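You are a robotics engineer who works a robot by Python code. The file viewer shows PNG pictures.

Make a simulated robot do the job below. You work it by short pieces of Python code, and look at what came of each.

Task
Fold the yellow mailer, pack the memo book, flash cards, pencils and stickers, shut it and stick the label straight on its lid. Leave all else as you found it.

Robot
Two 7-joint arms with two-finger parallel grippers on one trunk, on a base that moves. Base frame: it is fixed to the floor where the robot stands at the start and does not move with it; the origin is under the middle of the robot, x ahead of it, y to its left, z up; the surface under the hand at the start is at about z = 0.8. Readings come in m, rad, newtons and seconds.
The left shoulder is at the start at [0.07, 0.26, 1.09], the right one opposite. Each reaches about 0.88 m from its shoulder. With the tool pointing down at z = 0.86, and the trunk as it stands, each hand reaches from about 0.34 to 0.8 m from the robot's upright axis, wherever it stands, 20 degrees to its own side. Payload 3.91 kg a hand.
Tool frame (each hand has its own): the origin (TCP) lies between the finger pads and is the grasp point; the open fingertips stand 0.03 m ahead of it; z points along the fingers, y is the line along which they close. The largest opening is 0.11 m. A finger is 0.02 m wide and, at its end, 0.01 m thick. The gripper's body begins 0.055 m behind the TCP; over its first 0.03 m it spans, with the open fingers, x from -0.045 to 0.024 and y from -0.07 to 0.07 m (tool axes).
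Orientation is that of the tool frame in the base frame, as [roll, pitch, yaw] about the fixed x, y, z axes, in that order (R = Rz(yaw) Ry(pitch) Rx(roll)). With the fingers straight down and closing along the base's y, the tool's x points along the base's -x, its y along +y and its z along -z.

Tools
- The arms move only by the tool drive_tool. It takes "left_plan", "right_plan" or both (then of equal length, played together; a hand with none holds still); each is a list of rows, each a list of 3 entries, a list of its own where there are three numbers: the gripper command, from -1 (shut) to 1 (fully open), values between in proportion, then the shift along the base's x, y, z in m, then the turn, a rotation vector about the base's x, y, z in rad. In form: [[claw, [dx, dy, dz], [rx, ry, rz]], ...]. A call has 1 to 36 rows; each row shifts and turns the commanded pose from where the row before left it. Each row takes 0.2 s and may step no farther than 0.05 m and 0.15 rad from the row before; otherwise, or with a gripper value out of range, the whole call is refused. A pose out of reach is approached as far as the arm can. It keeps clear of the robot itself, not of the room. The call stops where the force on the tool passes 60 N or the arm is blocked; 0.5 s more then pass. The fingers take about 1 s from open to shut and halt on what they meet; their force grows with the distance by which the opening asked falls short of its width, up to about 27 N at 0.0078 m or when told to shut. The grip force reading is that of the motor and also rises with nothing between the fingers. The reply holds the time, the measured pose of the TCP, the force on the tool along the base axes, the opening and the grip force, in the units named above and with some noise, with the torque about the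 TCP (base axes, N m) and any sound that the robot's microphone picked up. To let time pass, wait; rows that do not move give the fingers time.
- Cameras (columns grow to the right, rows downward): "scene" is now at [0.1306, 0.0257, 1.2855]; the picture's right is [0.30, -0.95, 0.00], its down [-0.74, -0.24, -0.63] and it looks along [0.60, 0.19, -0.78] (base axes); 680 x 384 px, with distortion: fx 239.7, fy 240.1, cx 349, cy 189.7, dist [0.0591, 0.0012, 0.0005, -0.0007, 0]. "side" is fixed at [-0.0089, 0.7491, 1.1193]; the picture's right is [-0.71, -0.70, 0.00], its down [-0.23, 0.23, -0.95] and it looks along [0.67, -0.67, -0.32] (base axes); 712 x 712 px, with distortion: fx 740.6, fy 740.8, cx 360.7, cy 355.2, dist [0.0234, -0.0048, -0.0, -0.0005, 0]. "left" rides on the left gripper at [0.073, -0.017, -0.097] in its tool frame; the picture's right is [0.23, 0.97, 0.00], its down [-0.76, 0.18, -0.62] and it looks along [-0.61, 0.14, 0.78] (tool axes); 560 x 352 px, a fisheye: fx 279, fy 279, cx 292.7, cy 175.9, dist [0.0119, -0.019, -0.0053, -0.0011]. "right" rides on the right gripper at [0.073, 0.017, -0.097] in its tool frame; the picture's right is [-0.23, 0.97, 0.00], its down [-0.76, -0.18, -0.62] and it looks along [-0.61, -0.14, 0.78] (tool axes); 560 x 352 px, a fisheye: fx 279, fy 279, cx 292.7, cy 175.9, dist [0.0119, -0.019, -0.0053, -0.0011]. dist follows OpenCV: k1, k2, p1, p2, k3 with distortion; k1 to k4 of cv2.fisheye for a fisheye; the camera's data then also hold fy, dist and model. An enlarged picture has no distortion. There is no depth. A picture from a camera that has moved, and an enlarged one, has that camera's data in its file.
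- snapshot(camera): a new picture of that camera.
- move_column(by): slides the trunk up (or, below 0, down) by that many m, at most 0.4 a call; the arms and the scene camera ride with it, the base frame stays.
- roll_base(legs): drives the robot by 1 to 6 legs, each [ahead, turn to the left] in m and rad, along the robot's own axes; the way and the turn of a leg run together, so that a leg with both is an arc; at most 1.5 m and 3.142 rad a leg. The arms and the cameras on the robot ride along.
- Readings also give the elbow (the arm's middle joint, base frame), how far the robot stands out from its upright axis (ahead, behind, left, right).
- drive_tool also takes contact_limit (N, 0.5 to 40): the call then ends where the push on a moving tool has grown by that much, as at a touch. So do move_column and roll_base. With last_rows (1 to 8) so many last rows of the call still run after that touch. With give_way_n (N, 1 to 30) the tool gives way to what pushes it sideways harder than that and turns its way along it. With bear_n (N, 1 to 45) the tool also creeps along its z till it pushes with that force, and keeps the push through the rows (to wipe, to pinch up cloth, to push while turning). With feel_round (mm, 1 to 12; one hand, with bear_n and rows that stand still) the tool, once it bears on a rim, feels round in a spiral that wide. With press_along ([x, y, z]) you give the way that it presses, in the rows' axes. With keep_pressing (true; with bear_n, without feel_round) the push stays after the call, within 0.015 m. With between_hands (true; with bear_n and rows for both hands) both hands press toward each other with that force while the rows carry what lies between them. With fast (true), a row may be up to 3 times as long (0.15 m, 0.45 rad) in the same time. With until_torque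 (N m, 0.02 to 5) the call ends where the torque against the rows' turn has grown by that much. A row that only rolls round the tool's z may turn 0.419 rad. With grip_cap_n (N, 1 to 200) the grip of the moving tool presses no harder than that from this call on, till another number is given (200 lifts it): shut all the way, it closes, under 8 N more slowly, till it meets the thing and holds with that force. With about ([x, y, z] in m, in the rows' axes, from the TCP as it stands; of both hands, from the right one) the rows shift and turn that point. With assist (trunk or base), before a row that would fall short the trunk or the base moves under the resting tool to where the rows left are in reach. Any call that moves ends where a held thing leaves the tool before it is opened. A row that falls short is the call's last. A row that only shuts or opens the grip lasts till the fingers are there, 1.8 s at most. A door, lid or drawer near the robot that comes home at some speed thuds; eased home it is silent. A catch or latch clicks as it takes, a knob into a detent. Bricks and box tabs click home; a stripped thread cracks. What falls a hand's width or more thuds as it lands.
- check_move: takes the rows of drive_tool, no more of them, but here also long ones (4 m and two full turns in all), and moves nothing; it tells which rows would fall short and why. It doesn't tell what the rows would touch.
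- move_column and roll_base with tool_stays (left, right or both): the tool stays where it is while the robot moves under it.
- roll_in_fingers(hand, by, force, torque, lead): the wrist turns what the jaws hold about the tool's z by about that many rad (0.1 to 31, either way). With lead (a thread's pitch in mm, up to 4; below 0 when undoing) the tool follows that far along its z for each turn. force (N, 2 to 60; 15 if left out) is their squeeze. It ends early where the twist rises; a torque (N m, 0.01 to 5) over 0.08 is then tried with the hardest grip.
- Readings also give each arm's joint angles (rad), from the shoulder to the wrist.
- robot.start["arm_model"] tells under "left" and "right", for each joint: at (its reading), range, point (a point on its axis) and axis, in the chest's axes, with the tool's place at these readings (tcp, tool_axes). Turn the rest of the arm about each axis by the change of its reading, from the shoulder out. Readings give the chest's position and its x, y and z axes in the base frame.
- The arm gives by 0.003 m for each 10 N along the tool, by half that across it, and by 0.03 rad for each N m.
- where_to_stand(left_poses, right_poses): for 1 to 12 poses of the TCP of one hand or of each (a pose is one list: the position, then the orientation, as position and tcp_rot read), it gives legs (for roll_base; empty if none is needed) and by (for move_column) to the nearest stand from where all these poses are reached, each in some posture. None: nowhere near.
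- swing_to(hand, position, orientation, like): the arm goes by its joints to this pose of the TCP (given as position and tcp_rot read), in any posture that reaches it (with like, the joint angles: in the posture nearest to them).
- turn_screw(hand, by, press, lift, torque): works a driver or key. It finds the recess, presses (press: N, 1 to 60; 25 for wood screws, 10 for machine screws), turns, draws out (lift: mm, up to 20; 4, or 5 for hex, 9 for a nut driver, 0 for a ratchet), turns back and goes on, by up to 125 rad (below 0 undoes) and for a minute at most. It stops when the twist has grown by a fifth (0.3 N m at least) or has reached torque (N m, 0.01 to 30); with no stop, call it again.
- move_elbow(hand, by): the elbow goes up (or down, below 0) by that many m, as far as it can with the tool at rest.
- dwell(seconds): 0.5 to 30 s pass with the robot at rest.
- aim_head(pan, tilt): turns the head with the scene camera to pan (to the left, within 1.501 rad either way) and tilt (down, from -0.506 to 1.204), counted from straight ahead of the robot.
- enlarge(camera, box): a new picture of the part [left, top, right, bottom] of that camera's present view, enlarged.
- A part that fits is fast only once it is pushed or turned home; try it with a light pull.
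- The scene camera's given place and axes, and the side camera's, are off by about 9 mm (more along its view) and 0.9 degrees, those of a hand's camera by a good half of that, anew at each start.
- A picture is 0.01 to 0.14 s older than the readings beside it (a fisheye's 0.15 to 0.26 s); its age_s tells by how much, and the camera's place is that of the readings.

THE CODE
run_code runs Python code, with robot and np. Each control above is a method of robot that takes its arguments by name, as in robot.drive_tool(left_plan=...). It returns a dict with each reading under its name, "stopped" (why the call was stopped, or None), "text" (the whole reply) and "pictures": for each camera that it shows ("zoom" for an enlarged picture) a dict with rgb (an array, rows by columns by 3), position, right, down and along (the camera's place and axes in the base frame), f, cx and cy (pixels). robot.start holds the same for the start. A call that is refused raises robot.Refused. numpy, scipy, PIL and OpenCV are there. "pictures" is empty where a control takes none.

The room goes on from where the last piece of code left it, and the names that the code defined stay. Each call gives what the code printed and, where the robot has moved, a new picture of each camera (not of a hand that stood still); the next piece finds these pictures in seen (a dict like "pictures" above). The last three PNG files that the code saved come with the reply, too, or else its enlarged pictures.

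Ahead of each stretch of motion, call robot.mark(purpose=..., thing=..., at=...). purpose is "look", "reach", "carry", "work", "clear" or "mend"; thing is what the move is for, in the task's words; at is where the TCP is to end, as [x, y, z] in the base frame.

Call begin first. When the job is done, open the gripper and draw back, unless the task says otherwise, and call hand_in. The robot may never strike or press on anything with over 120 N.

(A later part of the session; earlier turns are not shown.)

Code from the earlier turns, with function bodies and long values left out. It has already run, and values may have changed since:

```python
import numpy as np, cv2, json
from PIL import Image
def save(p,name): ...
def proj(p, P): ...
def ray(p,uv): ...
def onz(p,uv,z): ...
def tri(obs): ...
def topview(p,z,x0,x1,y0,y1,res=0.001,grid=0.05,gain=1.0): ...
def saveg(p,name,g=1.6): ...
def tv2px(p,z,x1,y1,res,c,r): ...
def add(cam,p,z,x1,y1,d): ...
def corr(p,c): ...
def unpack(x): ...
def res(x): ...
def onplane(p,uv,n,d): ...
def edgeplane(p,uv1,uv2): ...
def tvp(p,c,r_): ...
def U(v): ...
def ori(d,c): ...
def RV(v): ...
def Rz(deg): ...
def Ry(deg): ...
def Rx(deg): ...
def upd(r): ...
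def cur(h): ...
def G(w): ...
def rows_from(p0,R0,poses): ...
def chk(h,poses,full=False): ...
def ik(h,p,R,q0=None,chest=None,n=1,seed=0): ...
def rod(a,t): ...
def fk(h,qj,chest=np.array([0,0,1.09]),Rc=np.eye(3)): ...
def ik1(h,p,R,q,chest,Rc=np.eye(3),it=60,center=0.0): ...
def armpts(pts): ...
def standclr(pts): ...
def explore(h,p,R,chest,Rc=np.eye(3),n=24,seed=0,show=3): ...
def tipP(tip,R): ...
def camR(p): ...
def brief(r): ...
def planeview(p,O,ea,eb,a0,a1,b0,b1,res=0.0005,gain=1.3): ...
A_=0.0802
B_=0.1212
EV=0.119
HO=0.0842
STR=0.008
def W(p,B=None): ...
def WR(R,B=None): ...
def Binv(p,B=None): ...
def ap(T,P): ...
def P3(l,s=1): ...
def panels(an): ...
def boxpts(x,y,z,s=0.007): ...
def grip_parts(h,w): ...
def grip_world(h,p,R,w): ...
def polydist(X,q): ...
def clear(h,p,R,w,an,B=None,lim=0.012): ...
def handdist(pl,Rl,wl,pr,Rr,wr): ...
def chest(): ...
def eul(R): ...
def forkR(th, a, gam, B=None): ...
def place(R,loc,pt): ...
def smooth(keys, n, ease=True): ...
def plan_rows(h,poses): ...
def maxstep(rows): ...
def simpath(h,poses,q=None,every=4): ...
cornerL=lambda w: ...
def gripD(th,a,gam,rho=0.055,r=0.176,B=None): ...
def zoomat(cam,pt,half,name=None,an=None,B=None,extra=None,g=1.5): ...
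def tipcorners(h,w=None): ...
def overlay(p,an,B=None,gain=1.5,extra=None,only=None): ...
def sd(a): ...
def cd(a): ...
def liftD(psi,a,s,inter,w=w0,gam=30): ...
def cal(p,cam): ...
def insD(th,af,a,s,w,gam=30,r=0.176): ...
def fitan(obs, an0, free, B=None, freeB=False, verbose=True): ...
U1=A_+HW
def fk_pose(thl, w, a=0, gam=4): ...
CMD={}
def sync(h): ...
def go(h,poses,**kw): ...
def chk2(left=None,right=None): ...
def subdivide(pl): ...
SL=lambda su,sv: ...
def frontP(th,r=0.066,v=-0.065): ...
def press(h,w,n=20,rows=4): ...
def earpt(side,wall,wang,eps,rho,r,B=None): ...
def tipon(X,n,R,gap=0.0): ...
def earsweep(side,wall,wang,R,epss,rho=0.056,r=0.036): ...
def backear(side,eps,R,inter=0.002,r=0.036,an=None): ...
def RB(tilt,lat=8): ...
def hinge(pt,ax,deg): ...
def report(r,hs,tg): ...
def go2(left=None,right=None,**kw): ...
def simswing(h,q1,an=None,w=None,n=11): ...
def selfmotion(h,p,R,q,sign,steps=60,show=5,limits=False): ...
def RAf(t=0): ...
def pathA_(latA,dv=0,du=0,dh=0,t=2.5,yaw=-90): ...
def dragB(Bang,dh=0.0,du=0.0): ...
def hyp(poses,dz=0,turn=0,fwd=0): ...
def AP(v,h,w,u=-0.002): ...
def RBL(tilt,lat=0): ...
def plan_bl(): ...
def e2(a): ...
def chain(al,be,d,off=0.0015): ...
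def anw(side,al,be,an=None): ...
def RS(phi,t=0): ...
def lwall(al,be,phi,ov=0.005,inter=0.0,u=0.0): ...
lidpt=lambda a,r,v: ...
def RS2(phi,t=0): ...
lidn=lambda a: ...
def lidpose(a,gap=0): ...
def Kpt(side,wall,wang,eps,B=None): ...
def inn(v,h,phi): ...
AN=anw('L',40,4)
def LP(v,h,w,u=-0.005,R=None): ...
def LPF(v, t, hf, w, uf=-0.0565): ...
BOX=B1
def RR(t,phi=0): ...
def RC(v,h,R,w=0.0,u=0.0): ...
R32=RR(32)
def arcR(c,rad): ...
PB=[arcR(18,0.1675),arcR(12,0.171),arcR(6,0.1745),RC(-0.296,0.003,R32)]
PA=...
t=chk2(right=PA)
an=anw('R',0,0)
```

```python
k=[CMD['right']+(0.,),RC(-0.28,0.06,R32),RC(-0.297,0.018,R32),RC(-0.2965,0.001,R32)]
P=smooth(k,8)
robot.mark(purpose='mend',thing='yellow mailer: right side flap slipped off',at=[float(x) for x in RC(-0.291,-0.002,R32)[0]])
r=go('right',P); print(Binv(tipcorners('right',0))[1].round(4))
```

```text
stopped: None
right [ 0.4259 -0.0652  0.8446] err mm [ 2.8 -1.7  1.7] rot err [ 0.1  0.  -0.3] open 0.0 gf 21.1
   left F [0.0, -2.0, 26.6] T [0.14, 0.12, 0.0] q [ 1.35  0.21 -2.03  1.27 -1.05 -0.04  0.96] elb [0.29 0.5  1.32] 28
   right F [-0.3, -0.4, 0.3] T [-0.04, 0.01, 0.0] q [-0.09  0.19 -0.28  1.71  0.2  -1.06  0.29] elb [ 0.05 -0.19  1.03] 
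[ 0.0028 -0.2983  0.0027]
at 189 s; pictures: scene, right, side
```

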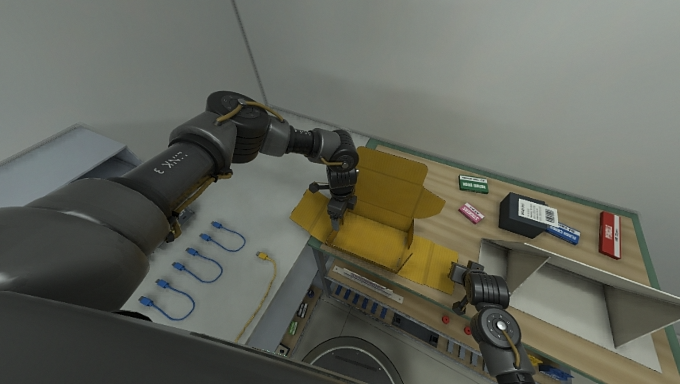

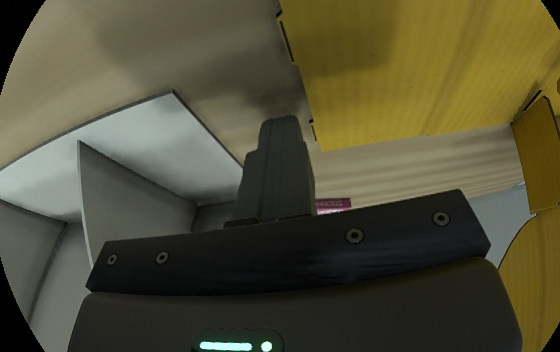

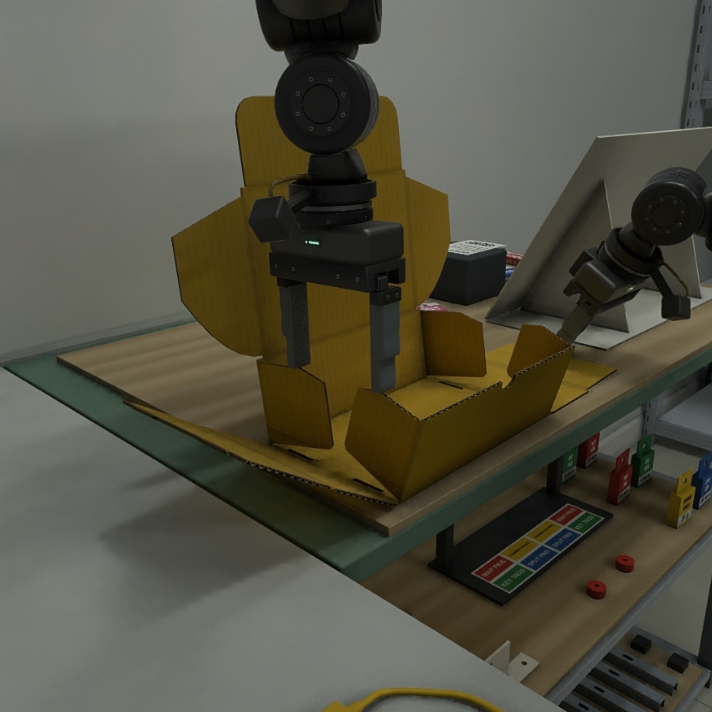

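```python
zr=zoomat('right',W([0.0,-0.293,0.0]),110,'a.png',anw('R',0,0),extra=tipcorners('right',0))
r=go('right',[RC(-0.2945,-0.003,R32),RC(-0.291,-0.0045,R32),RC(-0.2865,-0.0042,R32),RC(-0.2855,-0.004,R32),RC(-0.2855,-0.004,R32),RC(-0.2855,-0.004,R32),RC(-0.2855,-0.004,R32)])
print(Binv(tipcorners('right',0))[1].round(4))
zr=zoomat('right',W([0.0,-0.293,0.0]),50,'b.png',None)
```

```text
stopped: None
right [ 0.4218 -0.0554  0.8404] err mm [-0.8 -2.9  2.5] rot err [-0.4 -0.2 -0.7] open 0.0 gf 20.6
   left F [-0.43, 0.04, 26.52] T [0.15, 0.14, 0.01] q [ 1.35  0.2  -2.03  1.27 -1.05 -0.04  0.96] elb [0.29 0.5  1.32] 28
   right F [0.55, -7.36, 1.48] T [-0.2, -0.03, -0.06] q [-0.08  0.19 -0.33  1.69  0.27 -1.05  0.27] elb [ 0.05 -0.19  1.04] 
[-0.0007 -0.2887 -0.0016]
at 191 s; pictures: scene, right, side, a.png, b.png
```

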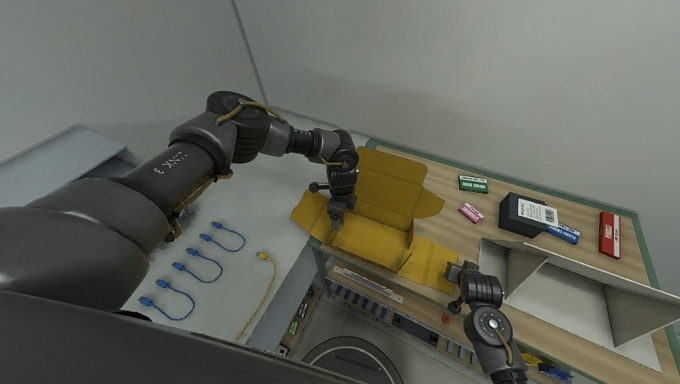

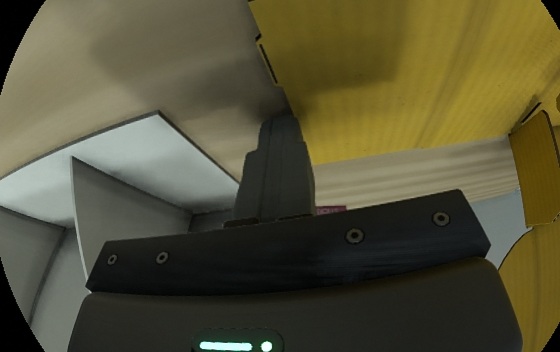

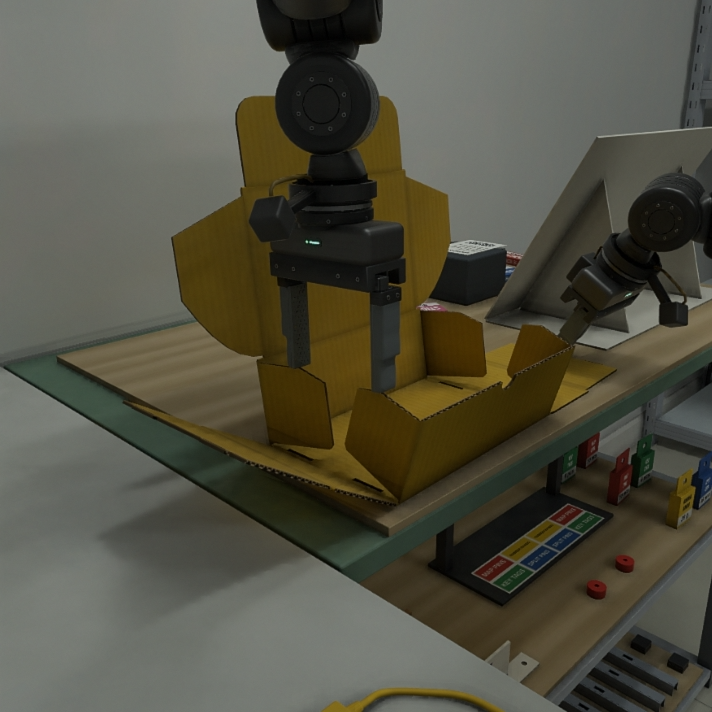

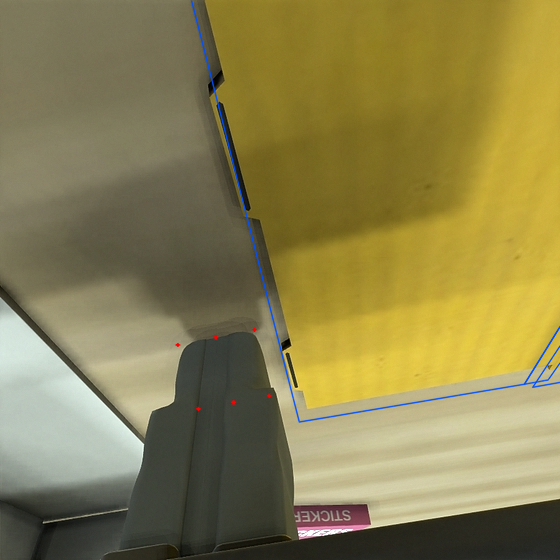

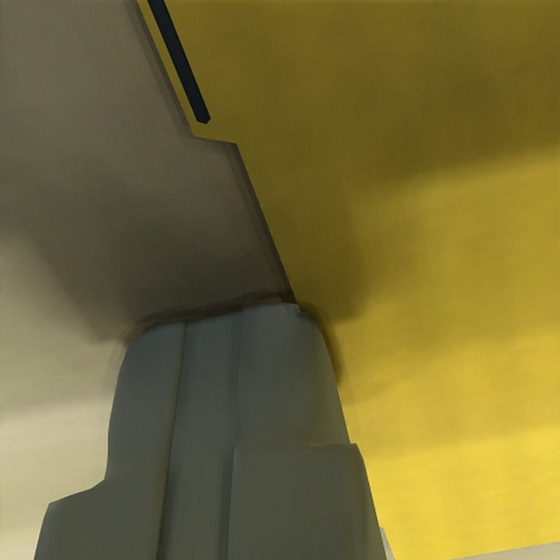

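```python
def arcR(c,rad,R=None): return RC(-(B_+rad*np.cos(np.radians(c))),-0.004+rad*np.sin(np.radians(c)),R32 if R is None else R)
PA=[arcR(c,rad) for c,rad in [(0.7,0.165),(2,0.1652),(5,0.1652),(10,0.165),(15,0.1648),(20,0.1646),(25,0.1644)]]
robot.mark(purpose='work',thing='yellow mailer: right side flap lifted',at=[float(x) for x in PA[-1][0]])
r=go('right',PA)
print(Binv(tipcorners('right',0))[1].round(4))
an=anw('R',13,26)
zs=zoomat('side',tipcorners('right',0)[1],40,'a.png',None)
zr=zoomat('right',tipcorners('right',0)[1],50,'b.png',None)
```

```text
stopped: None
right [ 0.421  -0.0402  0.9101] err mm [-1.  -3.   2.7] rot err [-0.  -0.  -0.4] open 0.0 gf 20.7
   left F [-0.8, -0.6, 26.5] T [0.13, 0.17, 0.0] q [ 1.35  0.2  -2.03  1.27 -1.05 -0.04  0.96] elb [0.29 0.5  1.32] 28
   right F [0.3, 0.8, 0.1] T [0.01, 0.03, 0.04] q [-0.03  0.26 -0.47  1.9   0.46 -1.28  0.22] elb [ 0.07 -0.21  1.04] 
[-0.001  -0.2732  0.0682]
at 192 s; pictures: scene, right, side, a.png, b.png
```

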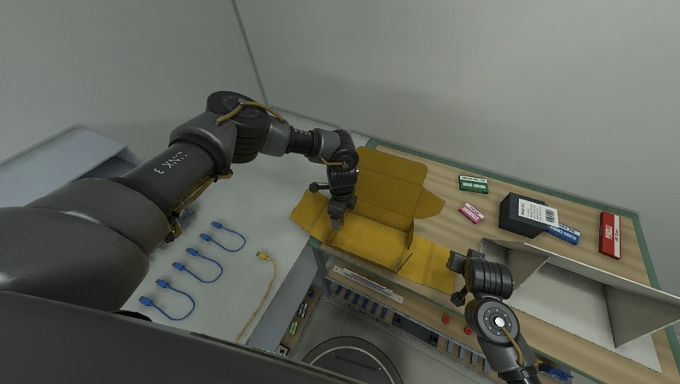

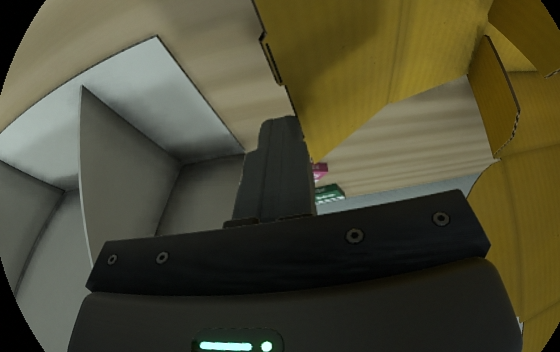

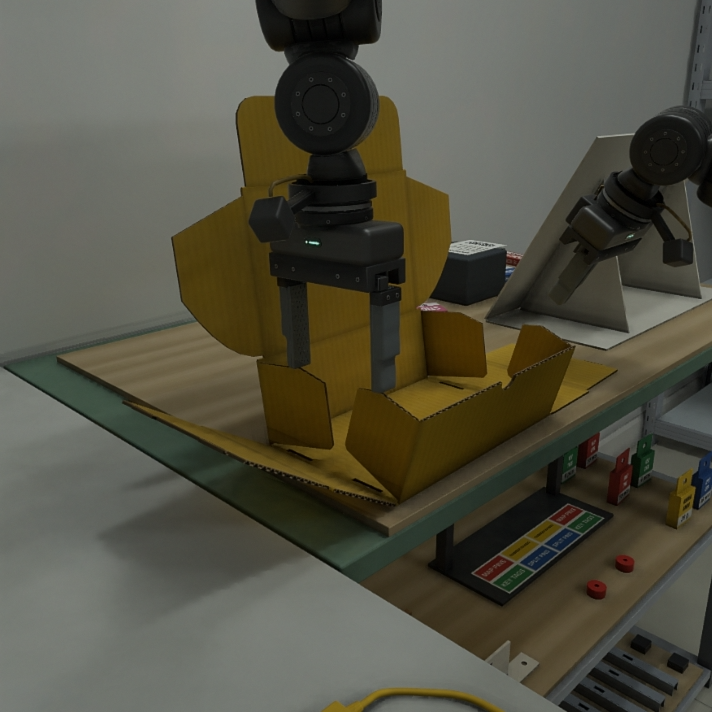

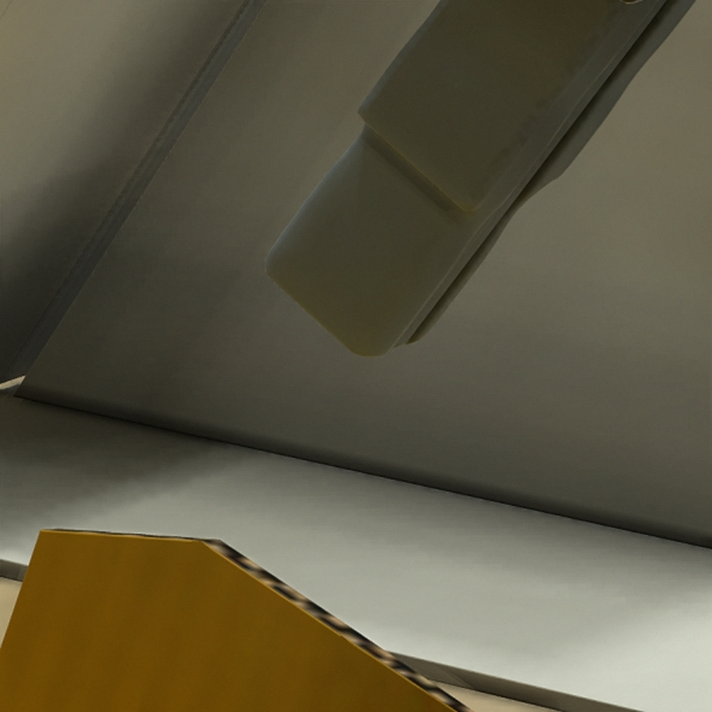

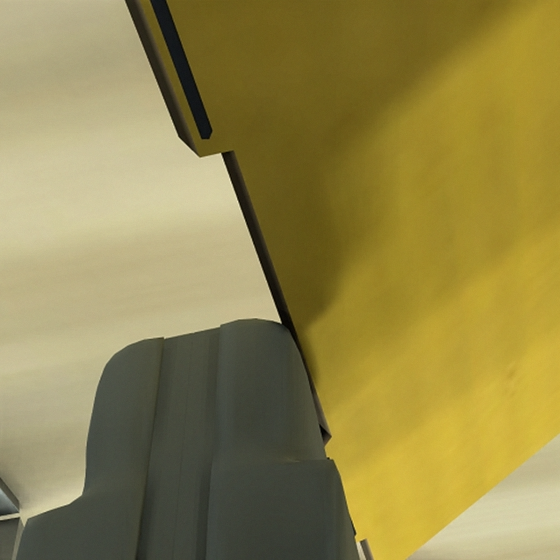

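```python
pts=np.array([[x,y,z] for x,z in((0.312,0.808),(0.29,0.800)) for y in(-0.1,-0.05,0.0,0.05,0.1,0.2,0.3)])
zc=zoomat('scene',[0.33,0.05,0.808],75,'a.png',anw('R',0,0),extra=pts)
zs=zoomat('side',[0.33,0.05,0.808],130,'b.png',anw('R',0,0),extra=pts)
```

```text
at 192 s; pictures: a.png, b.png
```

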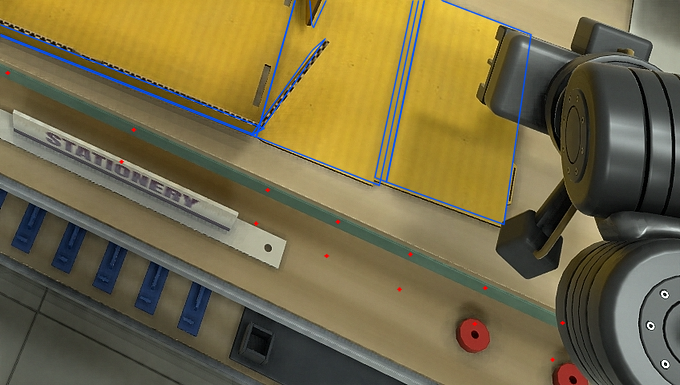

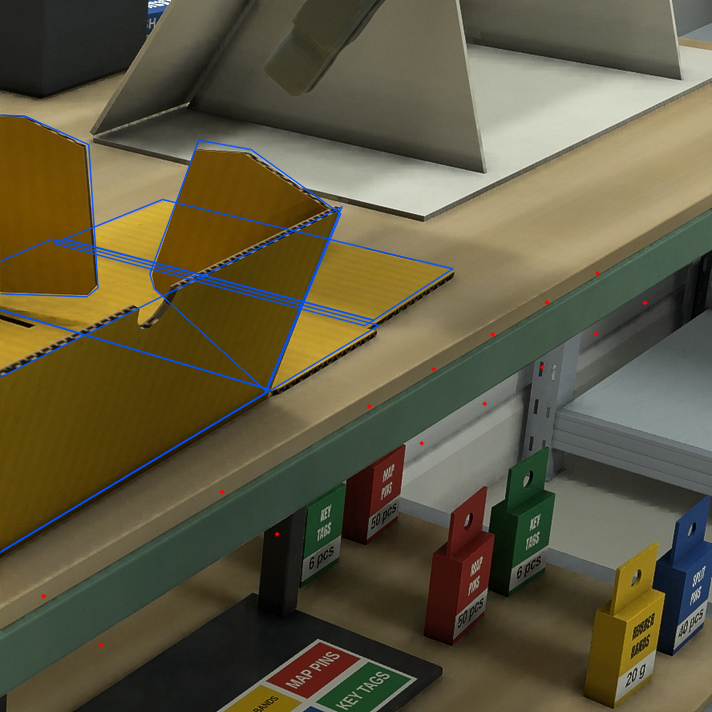

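```python
zs2=zoomat('side',[0.32,-0.05,0.808],60,'a.png',None)
zr=zoomat('right',[0.33,-0.05,0.808],176,'b.png',anw('R',0,0),extra=pts)
for uv in [(222,478),(483,326),(600,258)]: print(onz(zs,uv,0.808).round(4))
for uv in [(134,123),(330,210),(485,280)]: print(onz(zc,uv,0.808).round(4))
```

```text
[0.3178 0.1908 0.808 ]
[ 0.3188 -0.0058  0.808 ]
[ 0.3193 -0.1199  0.808 ]
[0.3164 0.2012 0.808 ]
[0.317  0.0566 0.808 ]
[ 0.3167 -0.0493  0.808 ]
at 192 s; pictures: a.png, b.png
```

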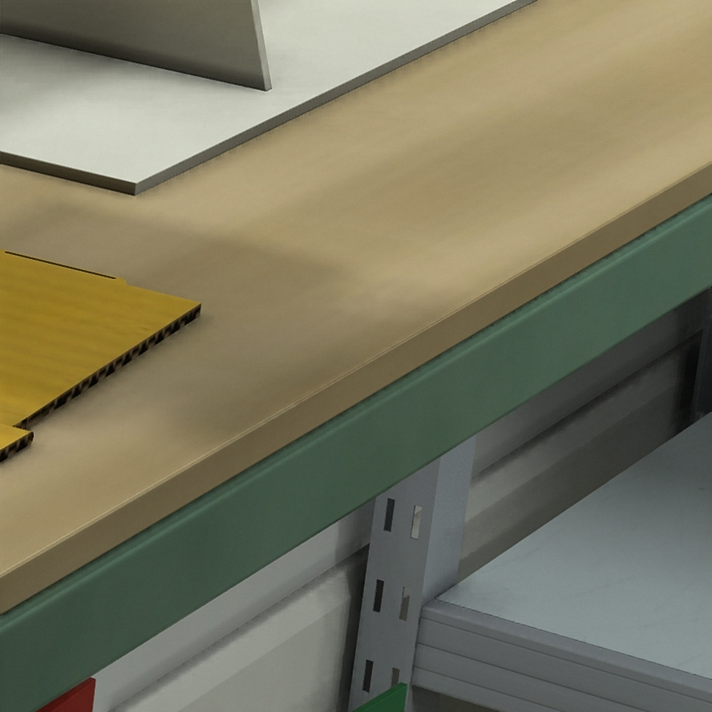

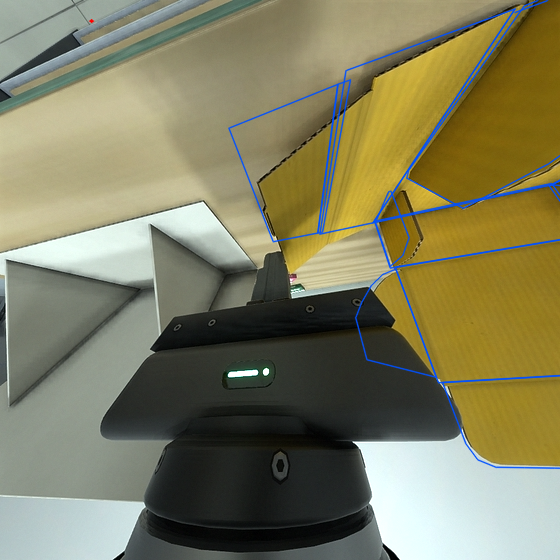

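```python
piv=cur('left')[0].copy(); piv[2]=0
def yawp(p,a): return Rz(a)@(np.array(p)-piv)+piv
Bn=dict(O=yawp(BOX['O'],-10),R=Rz(-10)@BOX['R'])
print('flap front corner',W([-0.0735,-0.2905,0],Bn),'base corners',W([[-A_,-B_,0],[-A_,B_,0]],Bn))
robot.mark(purpose='mend',thing='yellow mailer: swing the right flap over the table edge',at=[float(x) for x in yawp(RC(-0.268,0.0,R32)[0],-10)])
r=go('right',[RC(-0.270,0.035,R32),RC(-0.268,0.012,R32),RC(-0.268,0.003,R32),RC(-0.268,-0.003,R32),RC(-0.268,-0.007,R32),RC(-0.268,-0.007,R32),RC(-0.268,-0.007,R32)])
print(Binv(tipcorners('right',0))[1].round(4))
```

```text
flap front corner [ 0.2872 -0.0344  0.8112] base corners [[0.3031 0.1343 0.8112]
 [0.3353 0.3746 0.8112]]
stopped: None
right [ 0.4213 -0.038   0.8421] err mm [-0.6 -3.   7.2] rot err [ 0.1 -0.6 -0.4] open 0.0 gf 21.4
   left F [1.5, -1.06, 26.75] T [0.17, 0.34, -0.02] q [ 1.34  0.2  -2.03  1.26 -1.05 -0.04  0.95] elb [0.29 0.5  1.31] 28
   right F [-0.77, -2.73, 13.17] T [-0.06, -0.04, -0.02] q [-0.06  0.18 -0.39  1.68  0.33 -1.05  0.26] elb [ 0.05 -0.18  1.04] 
[-0.0003 -0.271   0.0003]
at 194 s; pictures: scene, right, side
```

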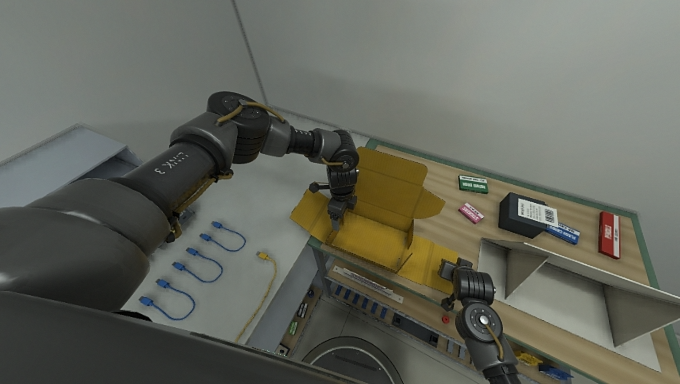

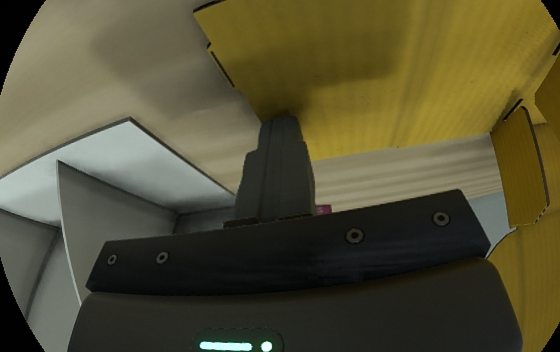

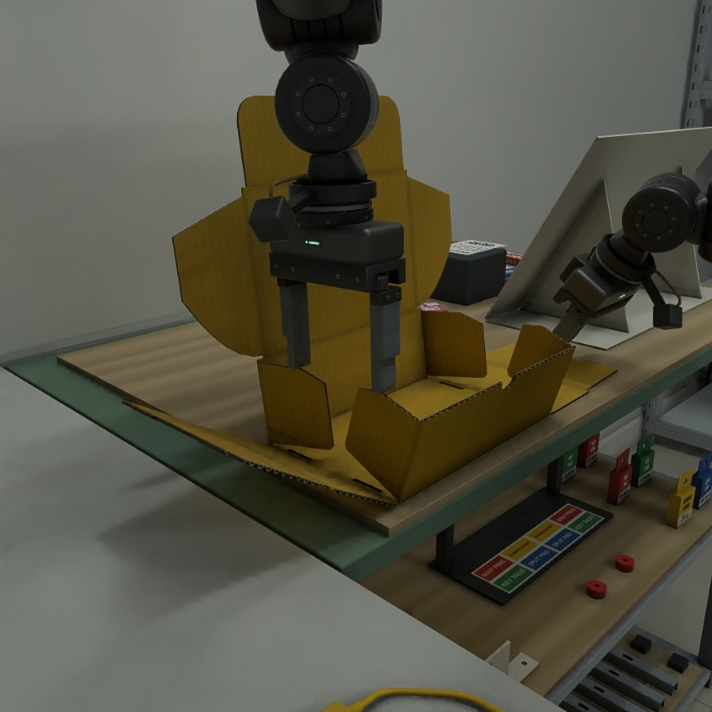

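```python
pr,Rr,_=RC(-0.2695,-0.006,R32)
fr=[0.06,0.2,0.38,0.58,0.77,0.92,1.0]
PR=[(yawp(pr,-10.6*f),Rz(-10*f)@Rr,0.0) for f in fr]
pl,Rl_=cur('left'); CMD['left']=(pl.copy(),Rl_)
PL=[(pl.copy(),Rz(-10*f)@Rl_,0.091) for f in fr]
t=chk2(left=PL,right=PR); print(t)
if t.startswith('every'):
    r=go2(left=PL,right=PR); CMD['left']=None
print(Binv(tipcorners('left'),Bn).round(4))
an=anw('R',0,0); an.update({'F':76,'eFL':96,'eBL':96})
zl=zoomat('left',W([0.0,0.12,0.06],Bn),170,'a.png',an,Bn,extra=tipcorners('left'))
zc=zoomat('scene',W([0.0,-0.07,0.0],Bn),90,'b.png',an,Bn)
zr=zoomat('right',W([0.0,-0.22,0.0],Bn),176,'c.png',an,Bn)
```

```text
every row is in reach
stopped: None
left [0.4144 0.3513 0.9253] err mm [ 2.3 -1.6 -0.4] rot err [ 0.1 -0.1 -0.3] open 0.0892 gf 0.1
right [ 0.3544 -0.033   0.8421] err mm [ 4.2 -1.4  6.2] rot err [ 0.1 -1.3 -0.4] open 0.0 gf 21.8
   left F [-0.5, -1.4, 24.3] T [0.17, 0.08, -0.01] q [ 1.36  0.19 -2.07  1.27 -1.03 -0.03  0.8 ] elb [0.29 0.49 1.32] 
   right F [8.0, -2.2, 13.6] T [-0.06, -0.33, -0.04] q [-0.14  0.19 -0.65  1.77  0.89 -1.03  0.13] elb [ 0.02 -0.19  1.03] 
[[ 0.0449  0.1189  0.0828]
 [ 0.0549  0.1189  0.0825]
 [ 0.0449  0.0989  0.0826]
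 [ 0.0549  0.0989  0.0823]
 [-0.0443  0.1188  0.0856]
 [-0.0543  0.1188  0.0859]
 [-0.0442  0.0988  0.0855]
 [-0.0542  0.0988  0.0858]]
at 196 s; pictures: scene, right, left, side, a.png, b.png, c.png
```

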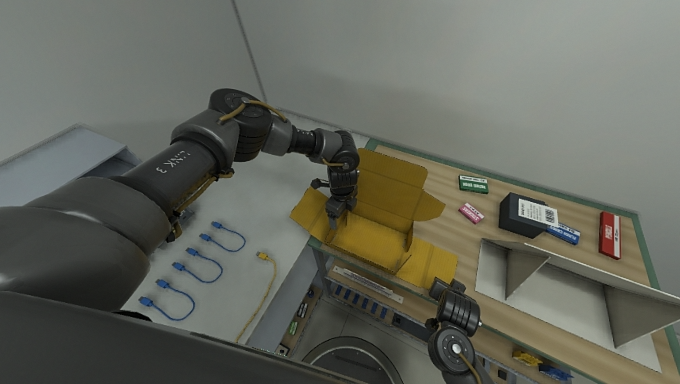

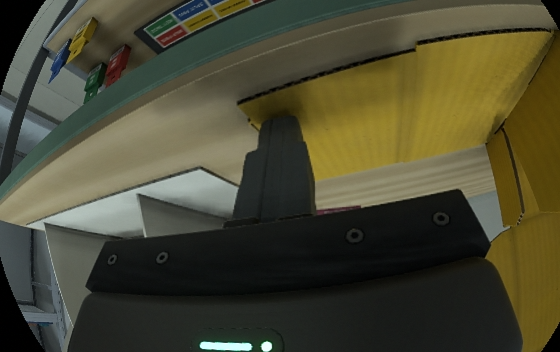

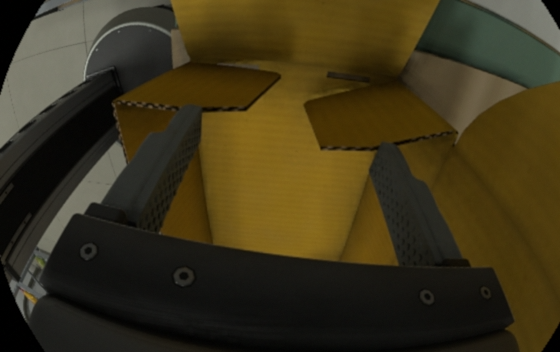

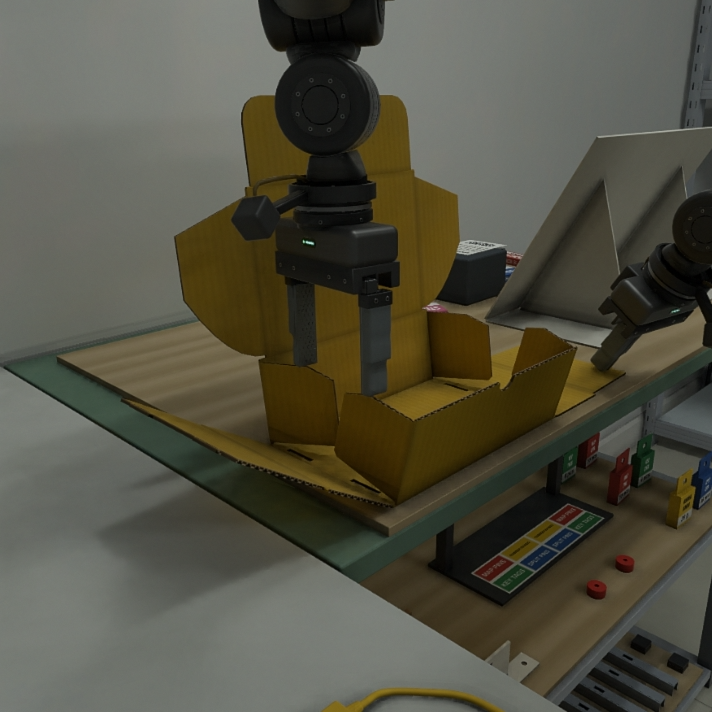

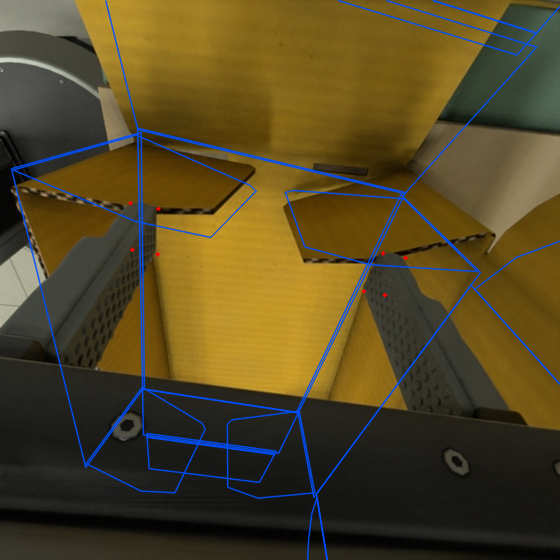

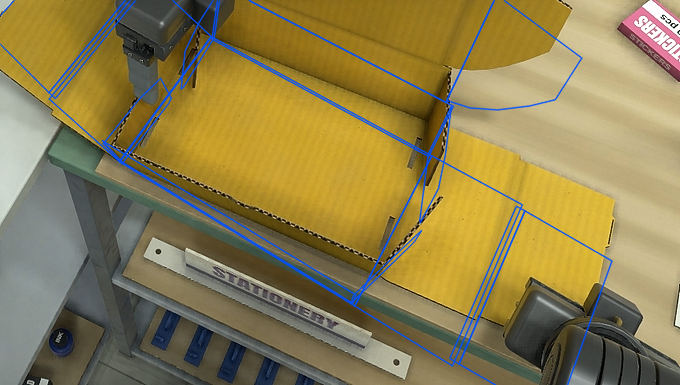

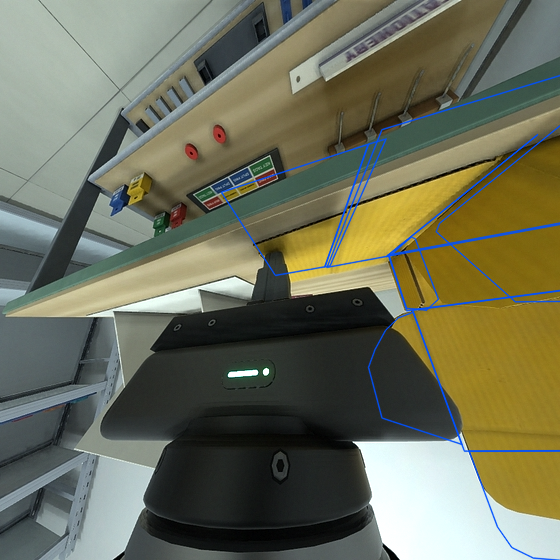

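```python
VE=B_+HO+STR+0.0775
obs=[(zc,'iR',(.0735,-VE),(613,197)),(zc,'oR',(A_,-(B_+HO+.004)),(521,157)),(zc,'base',SL(1,-1),(414,153)),(zc,'base',SL(-1,-1),(387,235)),
(zl,'base',SL(1,1),(341,169)),(zl,'eFL',(-A_-.068,.194,-.0015),(208,212)),(zl,'eBL',(A_+.066,.194,-.0015),(303,261)),(zl,'F',(-U1,EV,-.0015),(13,189)),(zl,'B',(U1,EV,-0.0015),(493,237)),(zr,'iR',(-.0735,-VE),(253,243)),(zr,'oR',(-A_,-(B_+HO+.004)),(374,196))]
an1,B1=fitan(obs,an,['F','B','eFL','eBL'],freeB=True)
print(B1['O'],np.degrees(np.arctan2(B1['R'][1,0],B1['R'][0,0])))
print(Kpt('L','F',an1['F'],an1['eFL']),Kpt('L','B',an1['B'],an1['eBL']))
print(Binv(tipcorners('left'),B1).round(4))
print(Binv(tipcorners('right',0),B1)[1].round(4))
```

```text
{'F': 75.0, 'B': 85.8, 'eFL': 89.9, 'eBL': 110.4} [-4.1  4.6 -2.7] res [ 6.7  2.7  3.9  4.7  3.9  0.6  0.2  1.1  0.3  2.2 16.4]
[0.4138 0.2476 0.8112] -0.36658938497018334
[-0.0531  0.1191  0.087 ] [0.0401 0.1019 0.0801]
[[ 0.0445  0.1084  0.0828]
 [ 0.0545  0.1071  0.0825]
 [ 0.042   0.0885  0.0826]
 [ 0.052   0.0873  0.0823]
 [-0.0439  0.1195  0.0856]
 [-0.0538  0.1207  0.0859]
 [-0.0464  0.0996  0.0855]
 [-0.0563  0.1009  0.0858]]
[-0.0482 -0.272   0.0004]
at 196 s; pictures: none, as the robot has not moved
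```

```python
obs=obs[:9]
an1,B1=fitan(obs,an,['F','B','eFL','eBL'],freeB=True)
print(B1['O'],np.degrees(np.arctan2(B1['R'][1,0],B1['R'][0,0])))
Image.fromarray(overlay(zc,an1,B1)).save('a.png'); Image.fromarray(overlay(zl,an1,B1,extra=tipcorners('left'))).save('b.png')
zs=zoomat('side',W([0.0,-0.03,0.04]),210,'c.png',an1,B1)
```

```text
{'F': 76.3, 'B': 83.6, 'eFL': 88.1, 'eBL': 107.3} [-4.5  2.  -1.7] res [3.4 0.3 1.6 1.3 2.4 0.1 0.3 3.6 1.1]
[0.4134 0.2451 0.8112] 0.6218162890968586
at 196 s; pictures: a.png, b.png, c.png
```

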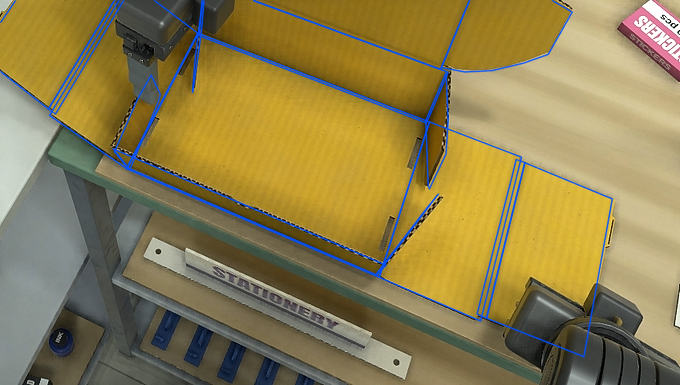

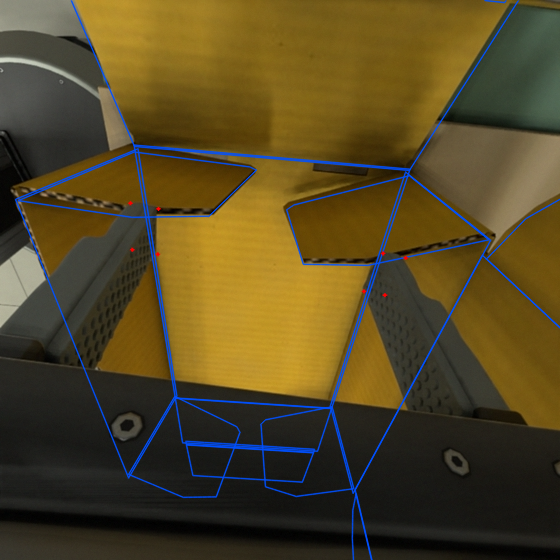

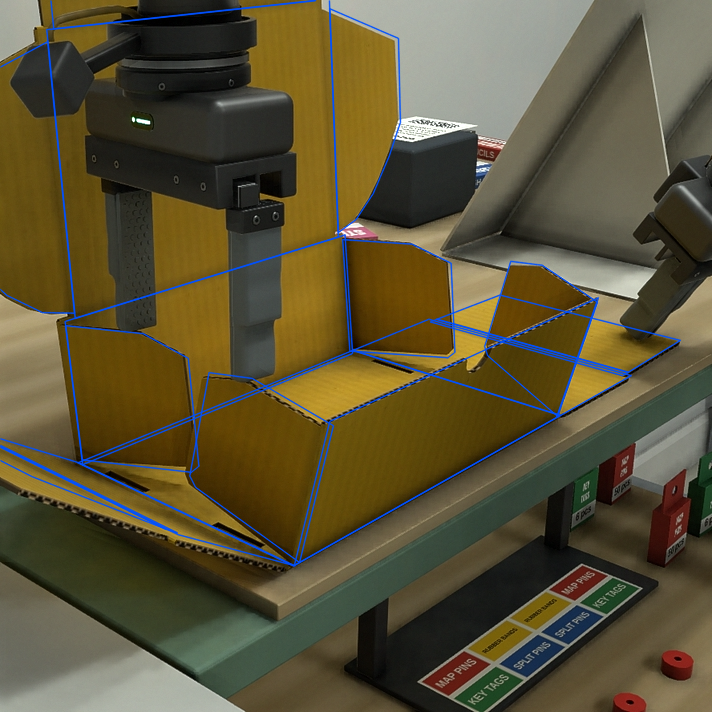

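```python
BOX=B1; AN.update({k:float(an1[k]) for k in('F','B','eFL','eBL')})
pc,Rc_=CMD['right']; R32=RR(32)
def RM(u,v,h,R): return (W([u,v,h])-R@np.array([0.01,0,0.03]),R,0.0)   # middle of the lowest tip edge
k=[(pc,Rc_,0.),(pc+[0.004,0,0.02],Rc_,0.),RM(0.03,-0.262,0.022,R32),RM(0.085,-0.252,0.016,R32),RM(0.088,-0.25,-0.0035,R32)]
P=smooth(k,10)
piv=cur('left')[0].copy(); piv[2]=0; piv[1]+=0.004
p1_,R1_,_=RM(0.0755,-0.25,-0.0035,R32)
PR=[(p1_+BOX['R'][:,0]*0.005,R1_,0.)]+[(yawp(p1_,-8.6*f),Rz(-8.2*f)@R1_,0.0) for f in [0.03,0.18,0.38,0.6,0.8,0.94,1.0]]
simpath('right',P+PR,every=3); t=chk2(right=P+PR); print(t)
print([clear('right',*q,anw('R',0,0)) for q in P])
if t.startswith('every'):
    robot.mark(purpose='mend',thing='yellow mailer: swing the right flap over the table edge',at=[float(x) for x in PR[-1][0]])
    r=go('right',P); print(Binv(tipcorners('right',0))[1].round(4))
```

```text
2 e 0.000 [-0.1   0.21 -0.64  1.81  0.88 -1.12  0.08] elb [ 0.04 -0.19  1.04] wr [ 0.27 -0.02  1.02] stand 0.19
5 e 0.000 [ 0.01  0.15 -0.44  1.67  0.46 -1.13  0.19] elb [ 0.08 -0.17  1.03] wr [ 0.34 -0.02  1.03] stand 0.14
8 e 0.000 [ 0.13  0.09 -0.36  1.48  0.33 -1.07  0.23] elb [ 0.12 -0.14  1.04] wr [ 0.39 -0.01  1.01] stand 0.13
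11 e 0.000 [ 0.11  0.1  -0.39  1.47  0.34 -1.04  0.26] elb [ 0.11 -0.14  1.04] wr [ 0.38 -0.01  1.  ] stand 0.14
14 e 0.000 [ 0.06  0.13 -0.5   1.54  0.52 -1.07  0.27] elb [ 0.09 -0.15  1.04] wr [ 0.35 -0.    1.  ] stand 0.15
17 e 0.000 [ 0.04  0.15 -0.58  1.58  0.67 -1.09  0.27] elb [ 0.08 -0.16  1.04] wr [0.33 0.   1.  ] stand 0.17
every row is in reach
[{'f+:iR': 8, 'f+:z': 19, 'f-:iR': 8, 'f-:z': 19}, {}, {}, {}, {}, {}, {}, {}, {}, {'f+:iR': 9, 'f+:z': 8, 'f-:iR': 9, 'f-:z': 8}]
stopped: None
right [ 0.4949 -0.0058  0.8411] err mm [-1.8 -1.8  2.7] rot err [-0.1 -0.4 -0.2] open 0.0 gf 21.2
   left F [0.4, -0.9, 23.3] T [0.14, 0.06, -0.09] q [ 1.36  0.19 -2.07  1.27 -1.03 -0.03  0.79] elb [0.29 0.49 1.32] 
   right F [0.0, -0.6, -0.3] T [0.02, -0.01, 0.0] q [ 0.13  0.06 -0.34  1.44  0.34 -1.02  0.2 ] elb [ 0.12 -0.13  1.04] 
[ 0.0865 -0.2418 -0.0008]
at 198 s; pictures: scene, right, side
```

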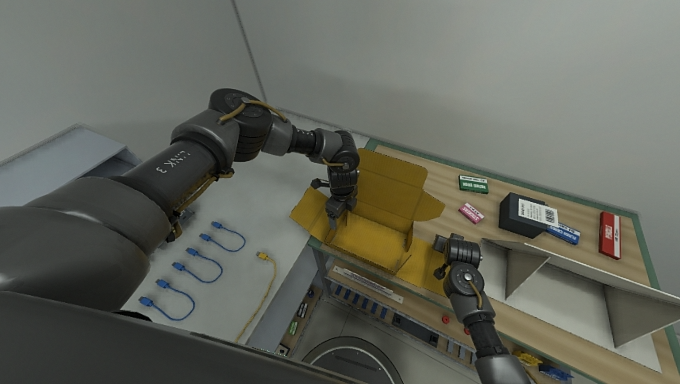

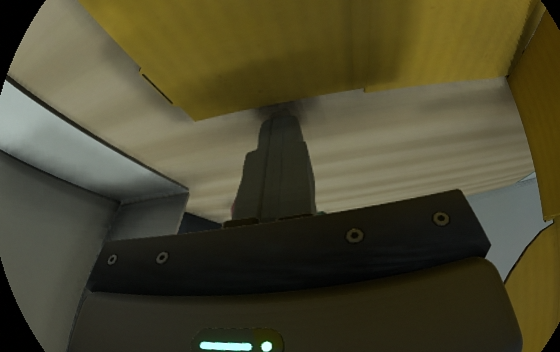

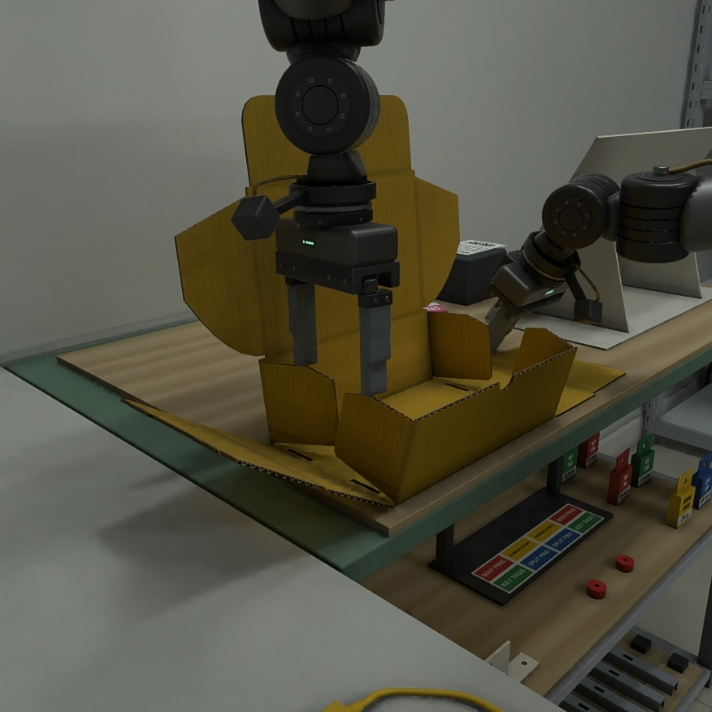

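```python
PR=[(p+[0,0,-0.0025],R,w) for p,R,w in PR]
r=go('right',PR)
Bn=dict(O=yawp(BOX['O'],-8.2),R=Rz(-8.2)@BOX['R'])
an=anw('R',0,0); an.update({'eFL':96,'eBL':98})
zl=zoomat('left',W([0.0,0.12,0.06],Bn),170,'a.png',an,Bn,extra=tipcorners('left'))
zc=zoomat('scene',W([0.0,-0.07,0.0],Bn),90,'b.png',an,Bn)
zs=zoomat('side',W([0.0,-0.03,0.04]),230,'c.png',an,Bn)
```

```text
stopped: None
right [ 0.4301 -0.0118  0.8402] err mm [ 0.5 -1.2  4.3] rot err [ 0.1 -0.6 -0.1] open 0.0 gf 20.9
   left F [-3.2, -2.0, 21.5] T [0.06, -0.24, -0.12] q [ 1.36  0.2  -2.07  1.28 -1.02 -0.04  0.8 ] elb [0.29 0.5  1.32] 
   right F [3.5, -1.4, 4.8] T [0.04, -0.11, 0.02] q [ 0.02  0.1  -0.51  1.57  0.7  -1.05  0.17] elb [ 0.08 -0.15  1.03]
at 200 s; pictures: scene, right, side, a.png, b.png, c.png
```

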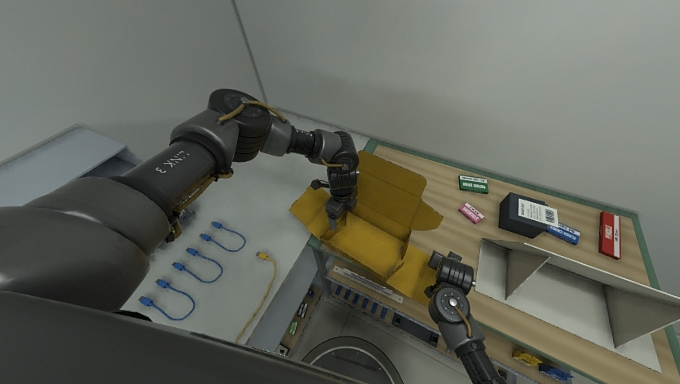

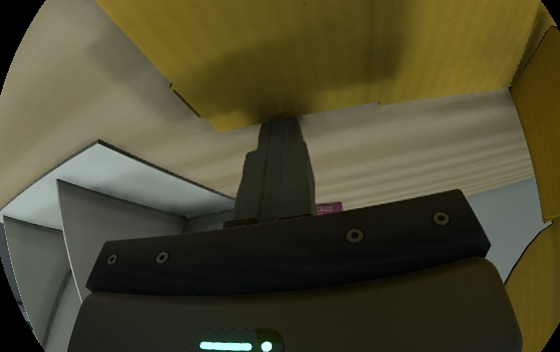

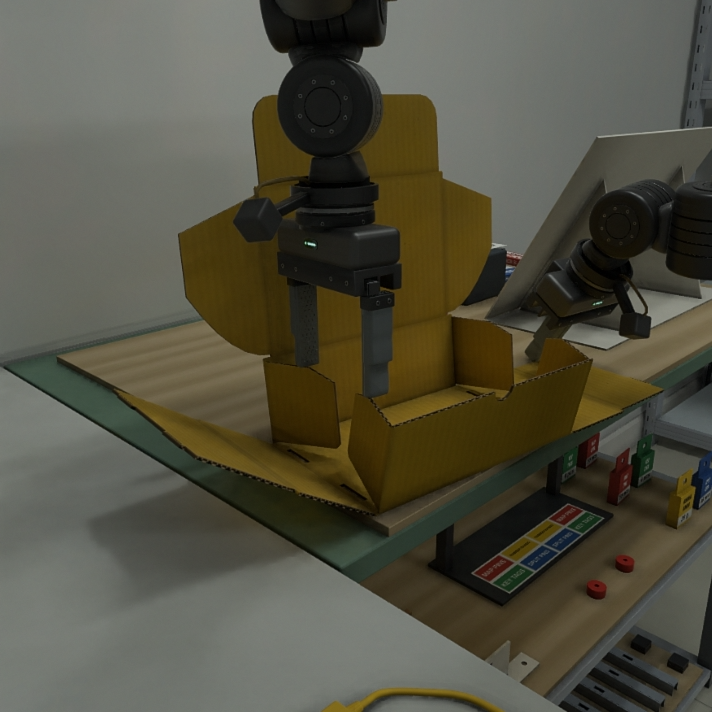

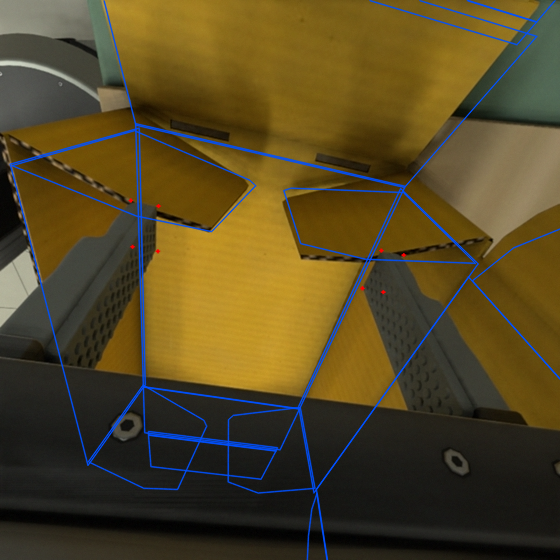

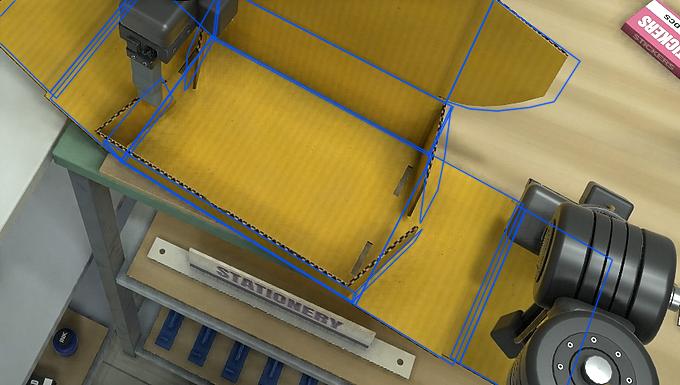

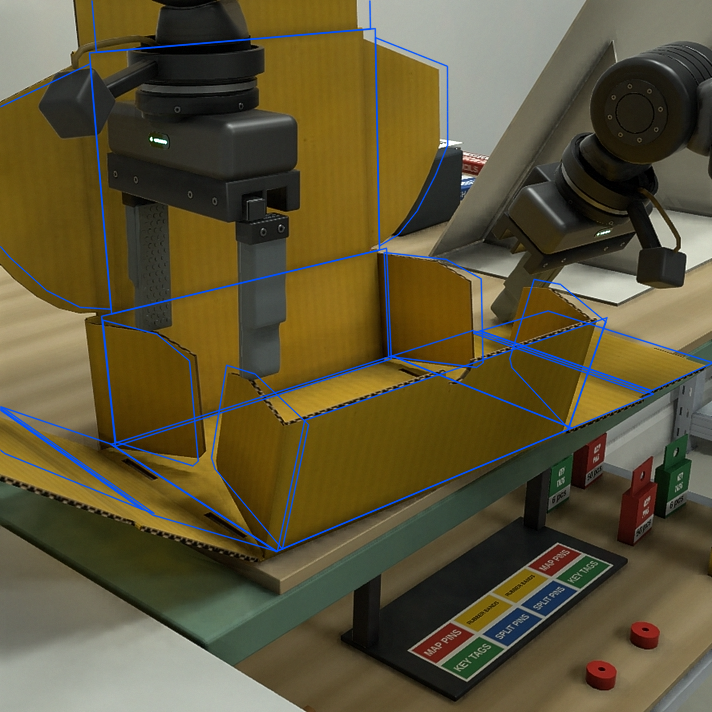

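```python
obs=[(zc,'base',SL(1,-1),(403,180)),(zc,'base',SL(-1,-1),(361,256)),(zl,'base',SL(1,1),(343,163)),(zl,'base',SL(-1,1),(199,130)),(zl,'eFL',(-A_-.068,.194,-.0015),(208,229)),(zl,'eBL',(A_+.066,.194,-.0015),(301,258)),(zl,'F',(-U1,EV+.002,-.0015),(4,135)),(zl,'B',(U1,EV+.002,-0.0015),(490,241)),
(zs,'eFR',(-A_-.068,-.194,-.0015),(526,288)),(zs,'eBR',(A_+.066,-.194,-.0015),(470,281)),(zc,'eFR',(-A_-.068,-.194,-.0015),(417,227))]
an1,B1=fitan(obs,an,['F','B','eFL','eBL','eFR','eBR'],B=Bn,freeB=True)
print(B1['O'],np.degrees(np.arctan2(B1['R'][1,0],B1['R'][0,0])))
print(Kpt('L','F',an1['F'],an1['eFL']),Kpt('L','B',an1['B'],an1['eBL']))
print(Binv(tipcorners('left'),B1).round(4))
print('flap corners',W([[-0.0735,-VE,0],[0.0735,-VE,0]],B1))
Image.fromarray(overlay(zc,an1,B1)).save('a.png'); Image.fromarray(overlay(zl,an1,B1,extra=tipcorners('left'))).save('b.png'); Image.fromarray(overlay(zs,an1,B1)).save('c.png')
```

```text
{'F': 79.3, 'B': 83.4, 'eFL': 105.1, 'eBL': 112.3, 'eFR': 69.2, 'eBR': 77.0} [-0.5  9.   0.6] res [2.6 1.8 0.9 1.3 1.4 0.2 0.9 1.2 2.8 0.2 1.3]
[0.3972 0.2553 0.8112] -6.9803431032155085
[-0.0483  0.1062  0.0844] [0.0442 0.1004 0.0817]
[[ 0.0477  0.1073  0.0825]
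 [ 0.0577  0.1072  0.0823]
 [ 0.0474  0.0873  0.0824]
 [ 0.0574  0.0872  0.0822]
 [-0.0415  0.1087  0.0846]
 [-0.0515  0.1089  0.0849]
 [-0.0418  0.0887  0.0845]
 [-0.0518  0.0889  0.0847]]
flap corners [[ 0.2889 -0.0245  0.8112]
 [ 0.4348 -0.0423  0.8112]]
at 200 s; pictures: a.png, b.png, c.png
```

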